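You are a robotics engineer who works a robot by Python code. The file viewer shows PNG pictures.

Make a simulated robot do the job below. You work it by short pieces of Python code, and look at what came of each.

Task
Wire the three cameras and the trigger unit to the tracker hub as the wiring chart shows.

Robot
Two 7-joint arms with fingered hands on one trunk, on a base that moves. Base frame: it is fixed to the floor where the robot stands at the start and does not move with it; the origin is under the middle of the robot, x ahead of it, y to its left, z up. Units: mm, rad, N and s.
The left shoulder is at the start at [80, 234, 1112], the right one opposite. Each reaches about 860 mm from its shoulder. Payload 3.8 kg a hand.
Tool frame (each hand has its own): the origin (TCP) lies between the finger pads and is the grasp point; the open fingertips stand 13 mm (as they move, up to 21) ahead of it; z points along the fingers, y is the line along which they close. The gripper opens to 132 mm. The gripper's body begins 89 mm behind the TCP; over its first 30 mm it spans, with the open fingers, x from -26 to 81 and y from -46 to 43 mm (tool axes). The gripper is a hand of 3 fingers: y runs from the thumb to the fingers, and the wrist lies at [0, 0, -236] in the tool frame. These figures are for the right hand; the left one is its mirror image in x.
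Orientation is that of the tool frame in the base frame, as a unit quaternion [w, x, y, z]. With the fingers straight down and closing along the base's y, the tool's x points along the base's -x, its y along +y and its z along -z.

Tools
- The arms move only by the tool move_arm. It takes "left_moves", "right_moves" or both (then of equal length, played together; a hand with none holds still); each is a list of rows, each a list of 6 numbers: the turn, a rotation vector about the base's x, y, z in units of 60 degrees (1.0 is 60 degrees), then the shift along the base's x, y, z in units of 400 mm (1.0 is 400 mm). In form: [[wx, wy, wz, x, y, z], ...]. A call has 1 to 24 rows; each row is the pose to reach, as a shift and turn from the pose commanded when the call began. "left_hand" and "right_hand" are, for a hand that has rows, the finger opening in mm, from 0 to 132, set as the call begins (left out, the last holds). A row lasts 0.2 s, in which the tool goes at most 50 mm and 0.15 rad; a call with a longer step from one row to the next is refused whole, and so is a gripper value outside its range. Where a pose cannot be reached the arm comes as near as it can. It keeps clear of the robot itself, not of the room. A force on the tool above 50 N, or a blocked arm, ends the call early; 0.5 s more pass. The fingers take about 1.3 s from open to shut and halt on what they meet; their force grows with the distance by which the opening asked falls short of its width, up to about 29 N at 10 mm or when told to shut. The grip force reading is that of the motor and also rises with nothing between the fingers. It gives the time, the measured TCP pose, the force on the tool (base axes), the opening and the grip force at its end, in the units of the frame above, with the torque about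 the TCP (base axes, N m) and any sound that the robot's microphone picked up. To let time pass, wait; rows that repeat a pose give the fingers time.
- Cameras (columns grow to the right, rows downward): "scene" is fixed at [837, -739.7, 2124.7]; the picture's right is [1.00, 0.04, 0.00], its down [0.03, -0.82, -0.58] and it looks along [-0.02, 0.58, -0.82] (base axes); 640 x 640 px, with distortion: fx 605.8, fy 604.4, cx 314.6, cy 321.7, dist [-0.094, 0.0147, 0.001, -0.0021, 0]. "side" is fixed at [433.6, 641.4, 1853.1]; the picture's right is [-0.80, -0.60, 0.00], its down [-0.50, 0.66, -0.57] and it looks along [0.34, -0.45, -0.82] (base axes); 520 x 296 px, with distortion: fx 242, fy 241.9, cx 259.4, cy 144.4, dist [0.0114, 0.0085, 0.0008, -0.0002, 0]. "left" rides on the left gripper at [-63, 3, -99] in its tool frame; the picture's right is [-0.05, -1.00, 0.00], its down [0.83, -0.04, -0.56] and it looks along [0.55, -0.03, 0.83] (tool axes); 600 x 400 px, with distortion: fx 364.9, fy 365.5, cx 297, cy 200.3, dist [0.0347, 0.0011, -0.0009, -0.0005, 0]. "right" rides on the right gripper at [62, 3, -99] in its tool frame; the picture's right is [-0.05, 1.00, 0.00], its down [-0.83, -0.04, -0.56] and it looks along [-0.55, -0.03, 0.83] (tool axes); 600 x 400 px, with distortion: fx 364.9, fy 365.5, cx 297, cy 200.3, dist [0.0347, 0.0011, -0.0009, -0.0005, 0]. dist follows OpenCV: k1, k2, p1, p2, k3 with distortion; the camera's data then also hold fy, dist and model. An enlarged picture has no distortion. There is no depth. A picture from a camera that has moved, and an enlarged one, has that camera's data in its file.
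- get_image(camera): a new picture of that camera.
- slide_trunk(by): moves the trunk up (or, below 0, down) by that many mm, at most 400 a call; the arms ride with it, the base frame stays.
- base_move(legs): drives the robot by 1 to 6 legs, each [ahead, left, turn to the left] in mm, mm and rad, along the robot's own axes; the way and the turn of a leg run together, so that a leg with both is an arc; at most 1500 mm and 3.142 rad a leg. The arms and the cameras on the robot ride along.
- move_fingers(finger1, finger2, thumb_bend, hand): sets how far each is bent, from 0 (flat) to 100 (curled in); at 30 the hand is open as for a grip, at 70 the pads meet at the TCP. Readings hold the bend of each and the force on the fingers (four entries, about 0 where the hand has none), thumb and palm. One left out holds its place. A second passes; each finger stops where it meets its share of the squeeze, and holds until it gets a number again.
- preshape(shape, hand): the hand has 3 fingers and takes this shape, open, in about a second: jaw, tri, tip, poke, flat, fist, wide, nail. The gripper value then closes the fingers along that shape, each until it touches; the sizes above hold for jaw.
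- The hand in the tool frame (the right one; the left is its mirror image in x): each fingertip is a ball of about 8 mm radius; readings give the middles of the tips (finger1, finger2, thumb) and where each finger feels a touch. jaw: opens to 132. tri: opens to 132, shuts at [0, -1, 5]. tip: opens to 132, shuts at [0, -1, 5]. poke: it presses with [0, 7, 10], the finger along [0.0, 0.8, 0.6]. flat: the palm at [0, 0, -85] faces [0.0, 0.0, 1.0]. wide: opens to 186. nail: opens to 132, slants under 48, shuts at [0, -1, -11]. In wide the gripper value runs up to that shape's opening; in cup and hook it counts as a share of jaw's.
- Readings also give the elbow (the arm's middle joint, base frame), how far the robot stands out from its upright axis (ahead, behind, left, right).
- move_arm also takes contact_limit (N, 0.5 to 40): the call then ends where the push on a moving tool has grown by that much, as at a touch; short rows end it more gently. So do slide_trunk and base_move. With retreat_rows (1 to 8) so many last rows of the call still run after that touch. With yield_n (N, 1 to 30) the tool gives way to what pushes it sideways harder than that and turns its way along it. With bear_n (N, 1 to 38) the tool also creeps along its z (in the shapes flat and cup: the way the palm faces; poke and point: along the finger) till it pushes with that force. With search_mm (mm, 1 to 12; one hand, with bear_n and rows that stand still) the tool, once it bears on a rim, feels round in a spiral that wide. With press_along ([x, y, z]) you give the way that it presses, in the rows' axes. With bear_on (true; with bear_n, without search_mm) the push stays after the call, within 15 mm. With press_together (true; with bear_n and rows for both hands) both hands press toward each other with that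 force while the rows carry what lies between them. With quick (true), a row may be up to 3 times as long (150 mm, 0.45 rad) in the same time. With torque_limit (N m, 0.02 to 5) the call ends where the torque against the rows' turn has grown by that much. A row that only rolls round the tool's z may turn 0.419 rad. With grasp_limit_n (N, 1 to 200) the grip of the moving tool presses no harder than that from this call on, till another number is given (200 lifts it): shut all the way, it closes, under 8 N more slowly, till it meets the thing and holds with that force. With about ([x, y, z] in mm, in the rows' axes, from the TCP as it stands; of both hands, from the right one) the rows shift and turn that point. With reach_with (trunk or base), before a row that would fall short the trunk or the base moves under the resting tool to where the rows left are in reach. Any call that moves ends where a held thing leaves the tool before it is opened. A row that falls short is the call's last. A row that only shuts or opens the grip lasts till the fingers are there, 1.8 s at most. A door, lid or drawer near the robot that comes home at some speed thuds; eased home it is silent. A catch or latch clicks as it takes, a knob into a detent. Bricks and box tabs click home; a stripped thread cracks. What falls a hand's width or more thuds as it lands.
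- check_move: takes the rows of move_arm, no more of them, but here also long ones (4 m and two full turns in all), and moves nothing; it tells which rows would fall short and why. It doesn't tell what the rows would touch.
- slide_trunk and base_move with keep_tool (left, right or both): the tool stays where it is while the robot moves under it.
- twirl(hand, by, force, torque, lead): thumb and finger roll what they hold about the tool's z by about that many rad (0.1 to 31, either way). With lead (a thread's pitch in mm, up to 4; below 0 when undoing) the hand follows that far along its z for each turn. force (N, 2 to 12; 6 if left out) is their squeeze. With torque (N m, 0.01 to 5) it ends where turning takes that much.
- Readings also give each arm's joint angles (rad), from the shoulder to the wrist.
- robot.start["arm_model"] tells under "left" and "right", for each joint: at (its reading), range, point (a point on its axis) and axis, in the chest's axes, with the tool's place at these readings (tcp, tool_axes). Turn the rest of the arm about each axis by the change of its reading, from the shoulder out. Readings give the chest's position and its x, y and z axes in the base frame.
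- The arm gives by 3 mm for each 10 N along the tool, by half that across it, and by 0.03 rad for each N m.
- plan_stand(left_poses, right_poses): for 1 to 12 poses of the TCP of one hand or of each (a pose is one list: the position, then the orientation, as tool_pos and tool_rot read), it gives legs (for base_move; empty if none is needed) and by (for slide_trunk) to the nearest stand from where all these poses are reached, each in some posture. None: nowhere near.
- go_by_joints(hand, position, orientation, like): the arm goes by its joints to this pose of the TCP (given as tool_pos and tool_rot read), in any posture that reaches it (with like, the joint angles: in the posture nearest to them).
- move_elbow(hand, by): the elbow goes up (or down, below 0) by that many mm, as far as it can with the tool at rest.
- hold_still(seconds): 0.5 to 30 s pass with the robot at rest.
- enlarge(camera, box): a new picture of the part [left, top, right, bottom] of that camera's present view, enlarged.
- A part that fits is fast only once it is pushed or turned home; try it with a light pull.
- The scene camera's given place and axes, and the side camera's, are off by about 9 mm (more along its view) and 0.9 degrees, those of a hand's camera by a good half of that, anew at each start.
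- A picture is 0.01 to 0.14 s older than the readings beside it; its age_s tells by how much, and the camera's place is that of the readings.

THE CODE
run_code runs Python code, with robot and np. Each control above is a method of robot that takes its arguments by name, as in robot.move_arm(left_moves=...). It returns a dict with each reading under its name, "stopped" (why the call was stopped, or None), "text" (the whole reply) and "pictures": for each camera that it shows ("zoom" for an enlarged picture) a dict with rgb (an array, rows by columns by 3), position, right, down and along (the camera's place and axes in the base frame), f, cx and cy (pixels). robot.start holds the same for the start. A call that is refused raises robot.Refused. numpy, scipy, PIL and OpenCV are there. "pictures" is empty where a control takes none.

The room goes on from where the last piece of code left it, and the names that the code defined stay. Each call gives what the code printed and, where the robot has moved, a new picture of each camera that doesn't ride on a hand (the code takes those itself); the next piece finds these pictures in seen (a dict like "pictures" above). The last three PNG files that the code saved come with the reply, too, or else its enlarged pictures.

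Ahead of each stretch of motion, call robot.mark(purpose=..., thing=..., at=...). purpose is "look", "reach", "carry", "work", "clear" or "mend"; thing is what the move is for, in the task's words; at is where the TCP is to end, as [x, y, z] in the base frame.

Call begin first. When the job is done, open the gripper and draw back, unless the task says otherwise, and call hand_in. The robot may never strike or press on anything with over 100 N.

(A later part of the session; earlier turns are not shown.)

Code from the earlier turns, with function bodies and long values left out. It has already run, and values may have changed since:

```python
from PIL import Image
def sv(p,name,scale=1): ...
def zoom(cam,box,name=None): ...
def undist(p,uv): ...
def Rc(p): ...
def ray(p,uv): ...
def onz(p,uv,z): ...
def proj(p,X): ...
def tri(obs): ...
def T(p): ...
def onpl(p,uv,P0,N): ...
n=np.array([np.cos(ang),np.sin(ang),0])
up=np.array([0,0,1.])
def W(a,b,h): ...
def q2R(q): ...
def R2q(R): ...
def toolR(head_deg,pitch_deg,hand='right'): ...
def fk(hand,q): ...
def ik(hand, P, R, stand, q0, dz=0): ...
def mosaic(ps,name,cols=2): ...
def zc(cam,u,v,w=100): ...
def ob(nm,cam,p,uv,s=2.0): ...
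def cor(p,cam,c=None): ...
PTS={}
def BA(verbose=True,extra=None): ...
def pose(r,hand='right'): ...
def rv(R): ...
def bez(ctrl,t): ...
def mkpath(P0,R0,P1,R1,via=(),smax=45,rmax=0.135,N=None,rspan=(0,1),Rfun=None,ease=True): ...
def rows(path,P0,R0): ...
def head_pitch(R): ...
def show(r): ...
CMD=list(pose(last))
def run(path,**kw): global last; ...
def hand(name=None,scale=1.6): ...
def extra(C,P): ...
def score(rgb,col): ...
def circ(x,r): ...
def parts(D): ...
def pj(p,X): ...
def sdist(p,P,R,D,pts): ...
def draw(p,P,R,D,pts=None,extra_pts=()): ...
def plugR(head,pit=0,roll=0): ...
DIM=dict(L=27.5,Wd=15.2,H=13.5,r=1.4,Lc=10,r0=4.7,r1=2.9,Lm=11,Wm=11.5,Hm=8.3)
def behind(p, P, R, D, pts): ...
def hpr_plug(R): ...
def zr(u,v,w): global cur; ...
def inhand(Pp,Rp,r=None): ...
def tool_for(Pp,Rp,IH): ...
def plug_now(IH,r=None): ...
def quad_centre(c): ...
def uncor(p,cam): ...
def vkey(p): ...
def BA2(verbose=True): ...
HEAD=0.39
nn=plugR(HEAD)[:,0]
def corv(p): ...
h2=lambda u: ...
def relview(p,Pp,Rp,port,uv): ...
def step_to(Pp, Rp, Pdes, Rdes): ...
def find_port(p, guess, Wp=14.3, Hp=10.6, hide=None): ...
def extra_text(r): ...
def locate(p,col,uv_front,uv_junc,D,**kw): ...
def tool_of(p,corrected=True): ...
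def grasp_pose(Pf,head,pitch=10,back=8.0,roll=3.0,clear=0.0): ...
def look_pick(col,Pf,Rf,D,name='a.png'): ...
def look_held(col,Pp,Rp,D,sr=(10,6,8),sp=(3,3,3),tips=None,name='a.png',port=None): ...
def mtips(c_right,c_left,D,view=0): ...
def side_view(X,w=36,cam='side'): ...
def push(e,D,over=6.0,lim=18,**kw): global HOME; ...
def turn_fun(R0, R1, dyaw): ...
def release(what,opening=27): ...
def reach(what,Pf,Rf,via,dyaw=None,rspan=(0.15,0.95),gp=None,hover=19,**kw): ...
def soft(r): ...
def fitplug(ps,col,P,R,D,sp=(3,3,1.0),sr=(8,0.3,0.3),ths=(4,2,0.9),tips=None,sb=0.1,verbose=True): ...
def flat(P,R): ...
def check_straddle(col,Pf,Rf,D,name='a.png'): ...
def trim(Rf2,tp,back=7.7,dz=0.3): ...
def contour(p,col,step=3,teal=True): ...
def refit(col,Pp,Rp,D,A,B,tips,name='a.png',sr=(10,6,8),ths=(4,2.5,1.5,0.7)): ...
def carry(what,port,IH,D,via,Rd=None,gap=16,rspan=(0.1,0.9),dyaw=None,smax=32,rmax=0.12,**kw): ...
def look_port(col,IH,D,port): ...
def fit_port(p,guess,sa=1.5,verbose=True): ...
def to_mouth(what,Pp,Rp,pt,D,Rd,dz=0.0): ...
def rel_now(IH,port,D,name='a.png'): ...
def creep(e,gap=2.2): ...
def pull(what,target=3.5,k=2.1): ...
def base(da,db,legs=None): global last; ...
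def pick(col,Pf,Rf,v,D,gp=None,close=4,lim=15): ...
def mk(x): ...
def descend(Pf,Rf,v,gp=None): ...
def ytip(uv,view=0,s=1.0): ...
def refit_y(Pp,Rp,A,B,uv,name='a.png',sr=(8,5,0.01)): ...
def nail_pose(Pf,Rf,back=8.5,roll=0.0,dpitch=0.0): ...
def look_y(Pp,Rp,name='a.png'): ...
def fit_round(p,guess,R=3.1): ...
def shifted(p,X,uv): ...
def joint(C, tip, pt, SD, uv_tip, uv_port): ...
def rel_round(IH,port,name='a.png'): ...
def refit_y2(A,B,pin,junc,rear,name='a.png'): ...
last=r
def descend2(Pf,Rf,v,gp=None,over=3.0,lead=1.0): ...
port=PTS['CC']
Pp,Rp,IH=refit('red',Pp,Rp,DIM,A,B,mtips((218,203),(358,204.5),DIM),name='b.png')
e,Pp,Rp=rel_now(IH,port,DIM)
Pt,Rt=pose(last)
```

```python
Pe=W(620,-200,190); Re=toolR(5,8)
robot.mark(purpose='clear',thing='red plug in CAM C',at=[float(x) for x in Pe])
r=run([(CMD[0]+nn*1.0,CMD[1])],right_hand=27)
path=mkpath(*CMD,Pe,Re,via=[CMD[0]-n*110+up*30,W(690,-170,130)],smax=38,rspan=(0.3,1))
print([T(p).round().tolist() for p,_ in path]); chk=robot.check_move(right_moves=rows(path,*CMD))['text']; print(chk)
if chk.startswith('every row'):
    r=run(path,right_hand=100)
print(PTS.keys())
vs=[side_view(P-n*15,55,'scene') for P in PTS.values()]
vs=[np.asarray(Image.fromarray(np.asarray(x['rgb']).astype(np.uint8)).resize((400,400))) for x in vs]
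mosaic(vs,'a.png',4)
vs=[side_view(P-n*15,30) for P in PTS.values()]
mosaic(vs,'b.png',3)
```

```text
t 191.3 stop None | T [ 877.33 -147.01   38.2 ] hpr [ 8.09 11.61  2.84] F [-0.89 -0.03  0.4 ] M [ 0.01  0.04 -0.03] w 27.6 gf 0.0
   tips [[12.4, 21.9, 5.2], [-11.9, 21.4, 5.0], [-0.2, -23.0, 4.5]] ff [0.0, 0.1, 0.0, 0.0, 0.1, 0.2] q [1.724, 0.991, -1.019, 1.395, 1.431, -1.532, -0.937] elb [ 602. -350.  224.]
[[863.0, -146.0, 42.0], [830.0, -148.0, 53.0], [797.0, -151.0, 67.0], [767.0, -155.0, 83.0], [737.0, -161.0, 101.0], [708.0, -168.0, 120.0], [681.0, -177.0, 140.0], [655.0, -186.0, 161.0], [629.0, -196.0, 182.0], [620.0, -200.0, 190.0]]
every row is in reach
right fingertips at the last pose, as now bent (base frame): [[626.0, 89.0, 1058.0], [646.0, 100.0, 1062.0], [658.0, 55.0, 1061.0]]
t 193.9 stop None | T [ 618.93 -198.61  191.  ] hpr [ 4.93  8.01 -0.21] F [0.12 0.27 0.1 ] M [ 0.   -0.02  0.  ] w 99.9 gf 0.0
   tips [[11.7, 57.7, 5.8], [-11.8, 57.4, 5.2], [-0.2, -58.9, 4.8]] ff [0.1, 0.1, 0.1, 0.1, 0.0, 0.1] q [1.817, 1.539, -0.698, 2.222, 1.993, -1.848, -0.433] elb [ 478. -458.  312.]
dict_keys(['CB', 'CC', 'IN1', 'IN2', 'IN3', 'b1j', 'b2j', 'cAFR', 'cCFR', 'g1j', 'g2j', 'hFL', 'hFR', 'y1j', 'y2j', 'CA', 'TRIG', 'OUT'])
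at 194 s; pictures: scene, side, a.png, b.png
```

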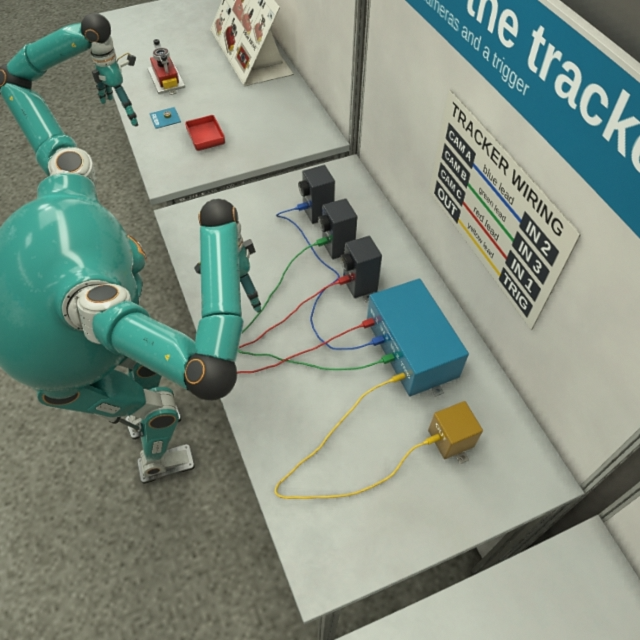

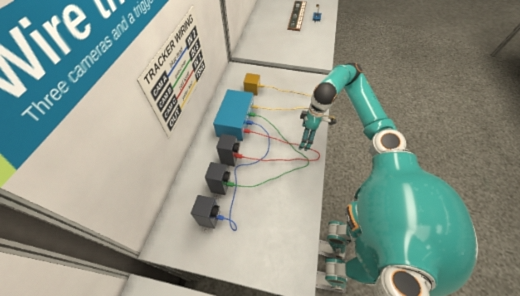

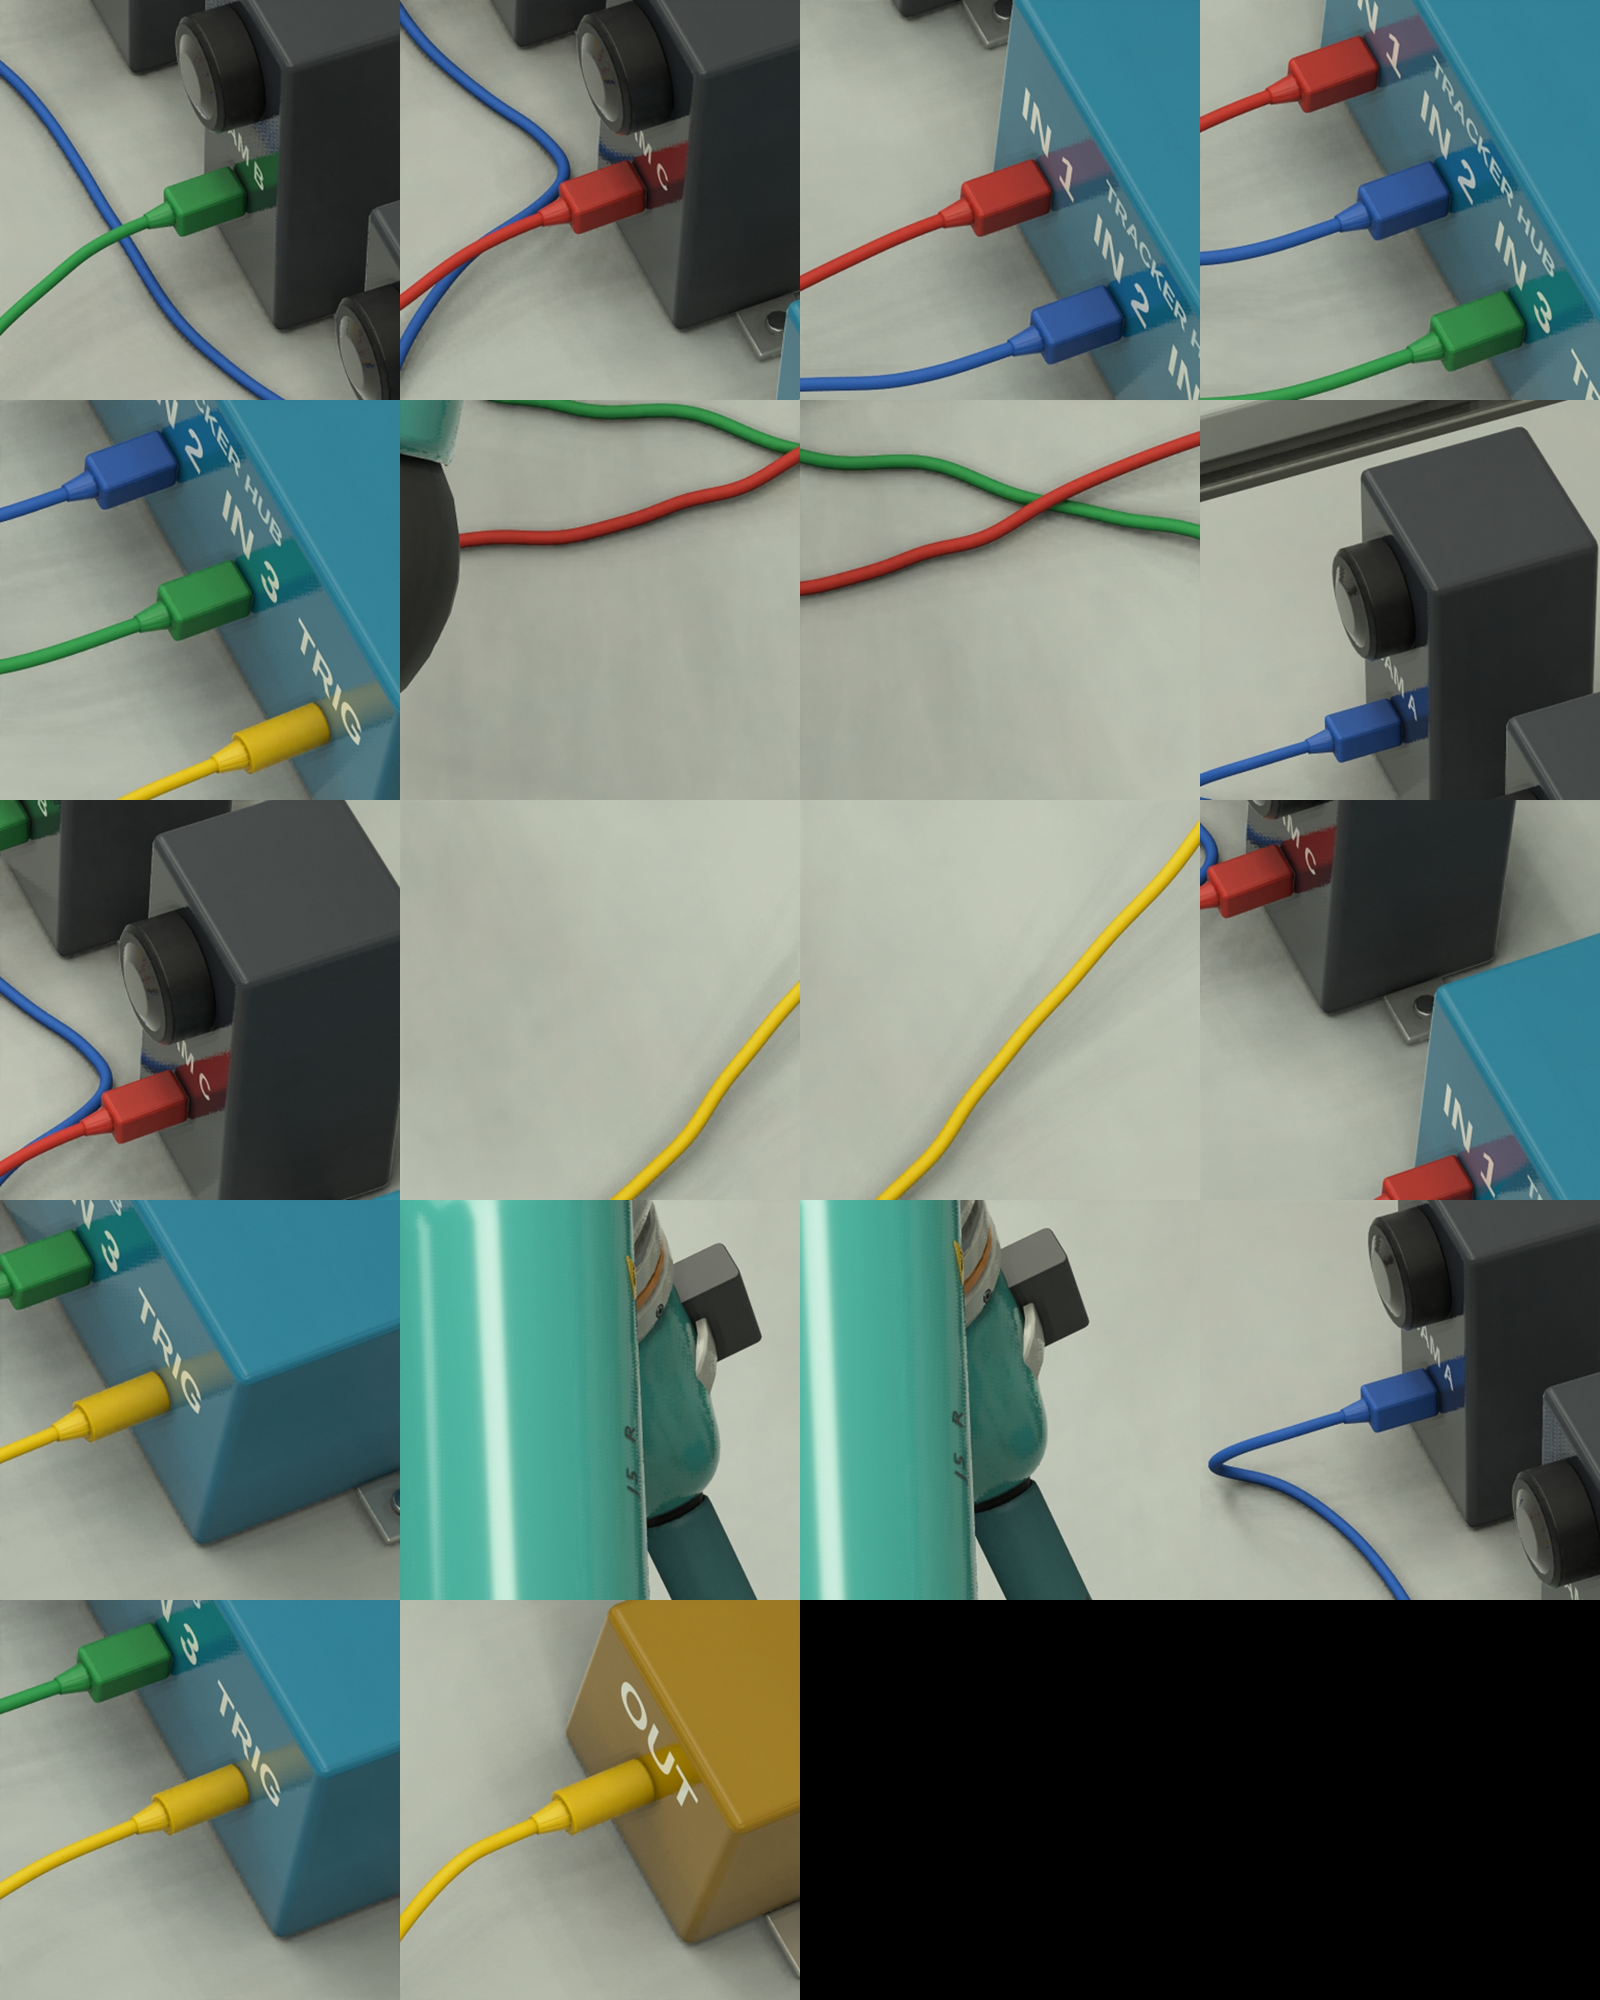

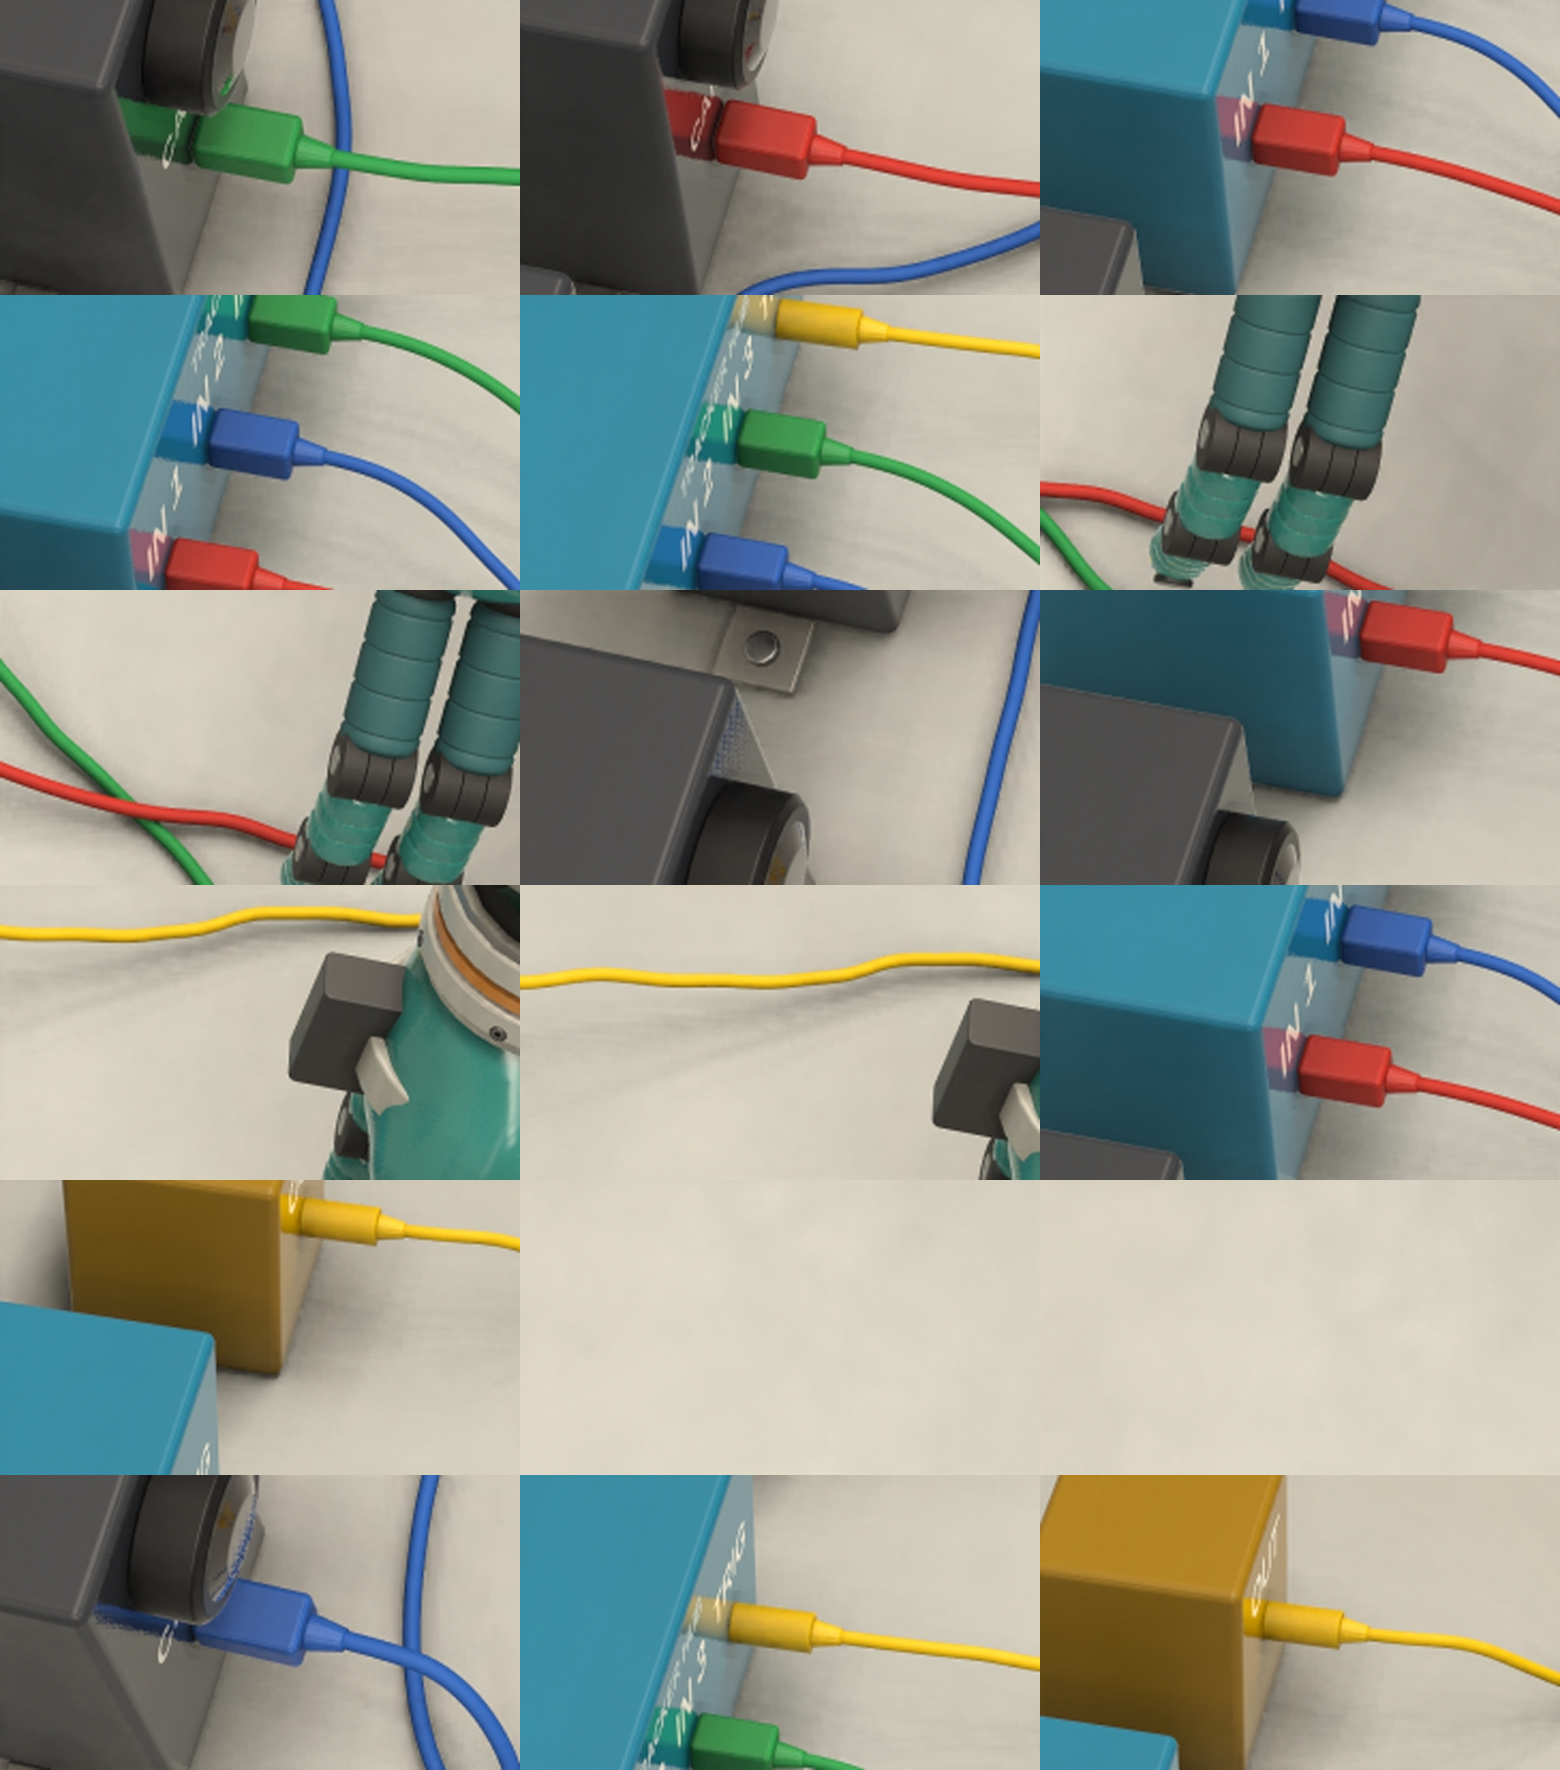

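```python
ks=['CA','CB','CC','IN1','IN2','IN3','TRIG','OUT']
vs=[side_view(PTS[k]-n*6,22,'scene') for k in ks]
vs=[np.asarray(Image.fromarray(np.asarray(x['rgb']).astype(np.uint8)).resize((400,400))) for x in vs]
mosaic(vs,'a.png',4)
vs=[side_view(PTS[k]-n*8,14) for k in ks]
mosaic(vs,'b.png',3)
z=robot.enlarge(camera='scene',box=[400,90,620,330])['pictures']['zoom']; sv(z,'c.png',1)
```

```text
at 194 s; pictures: a.png, b.png, c.png
```

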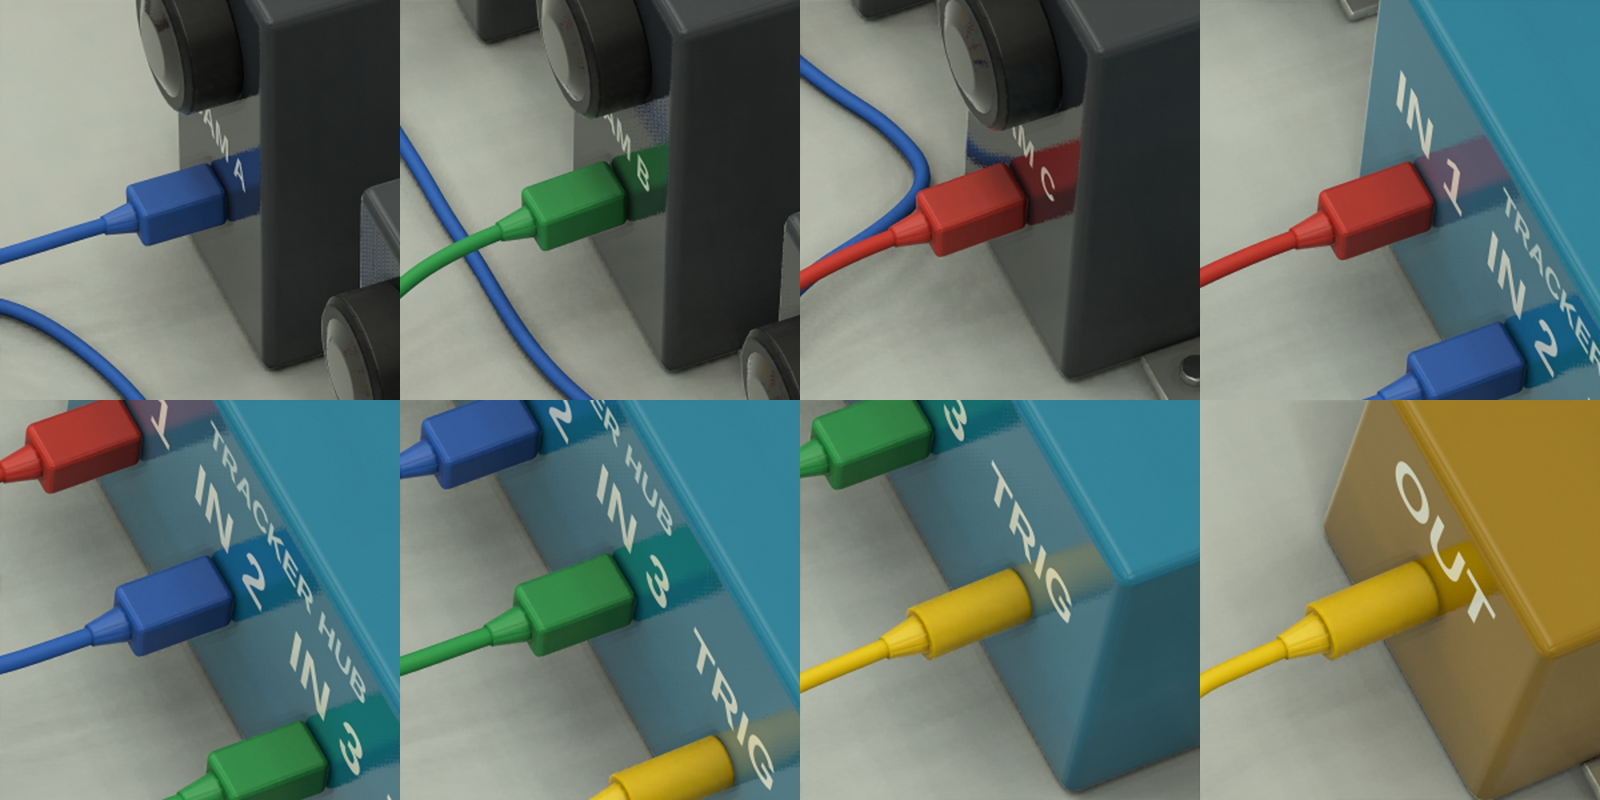

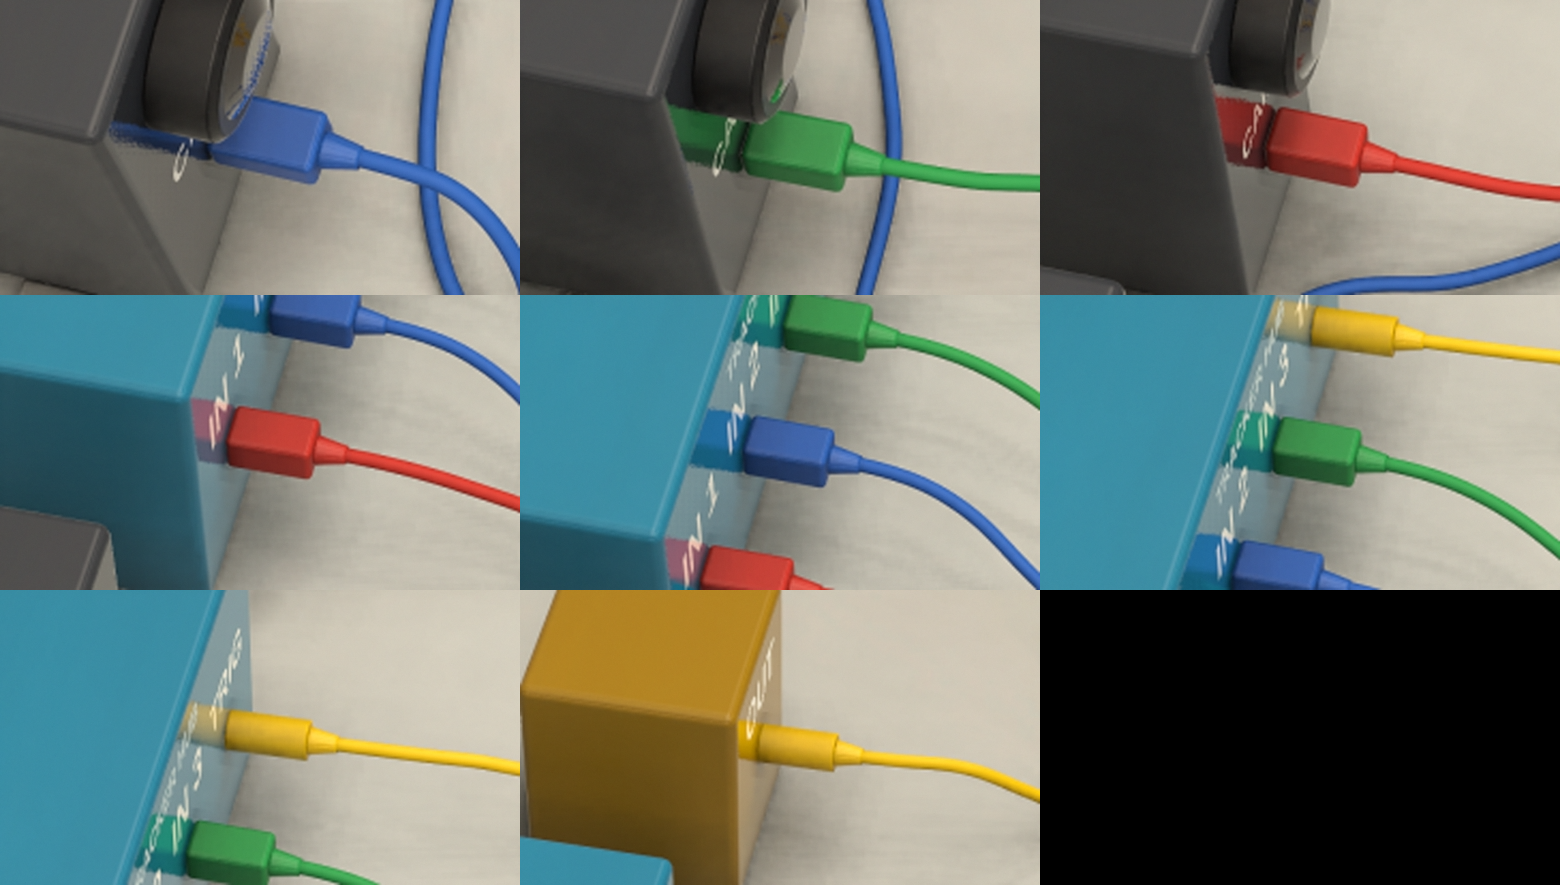

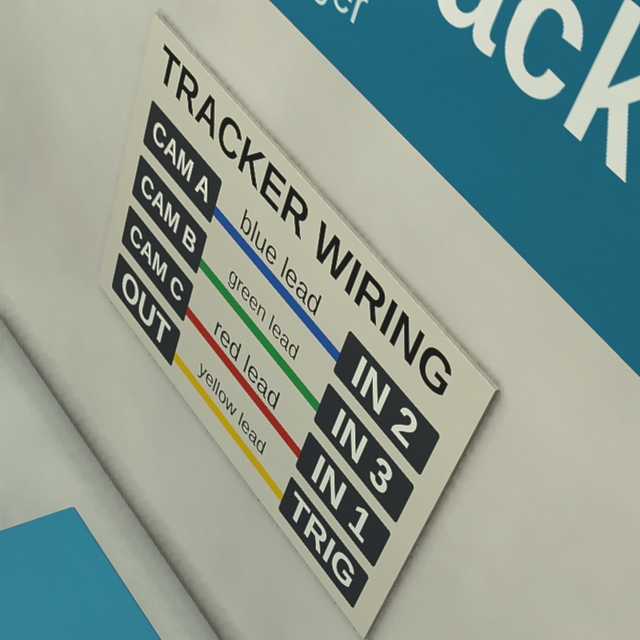

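Request:
hand_in()

```text
Handed in.
```

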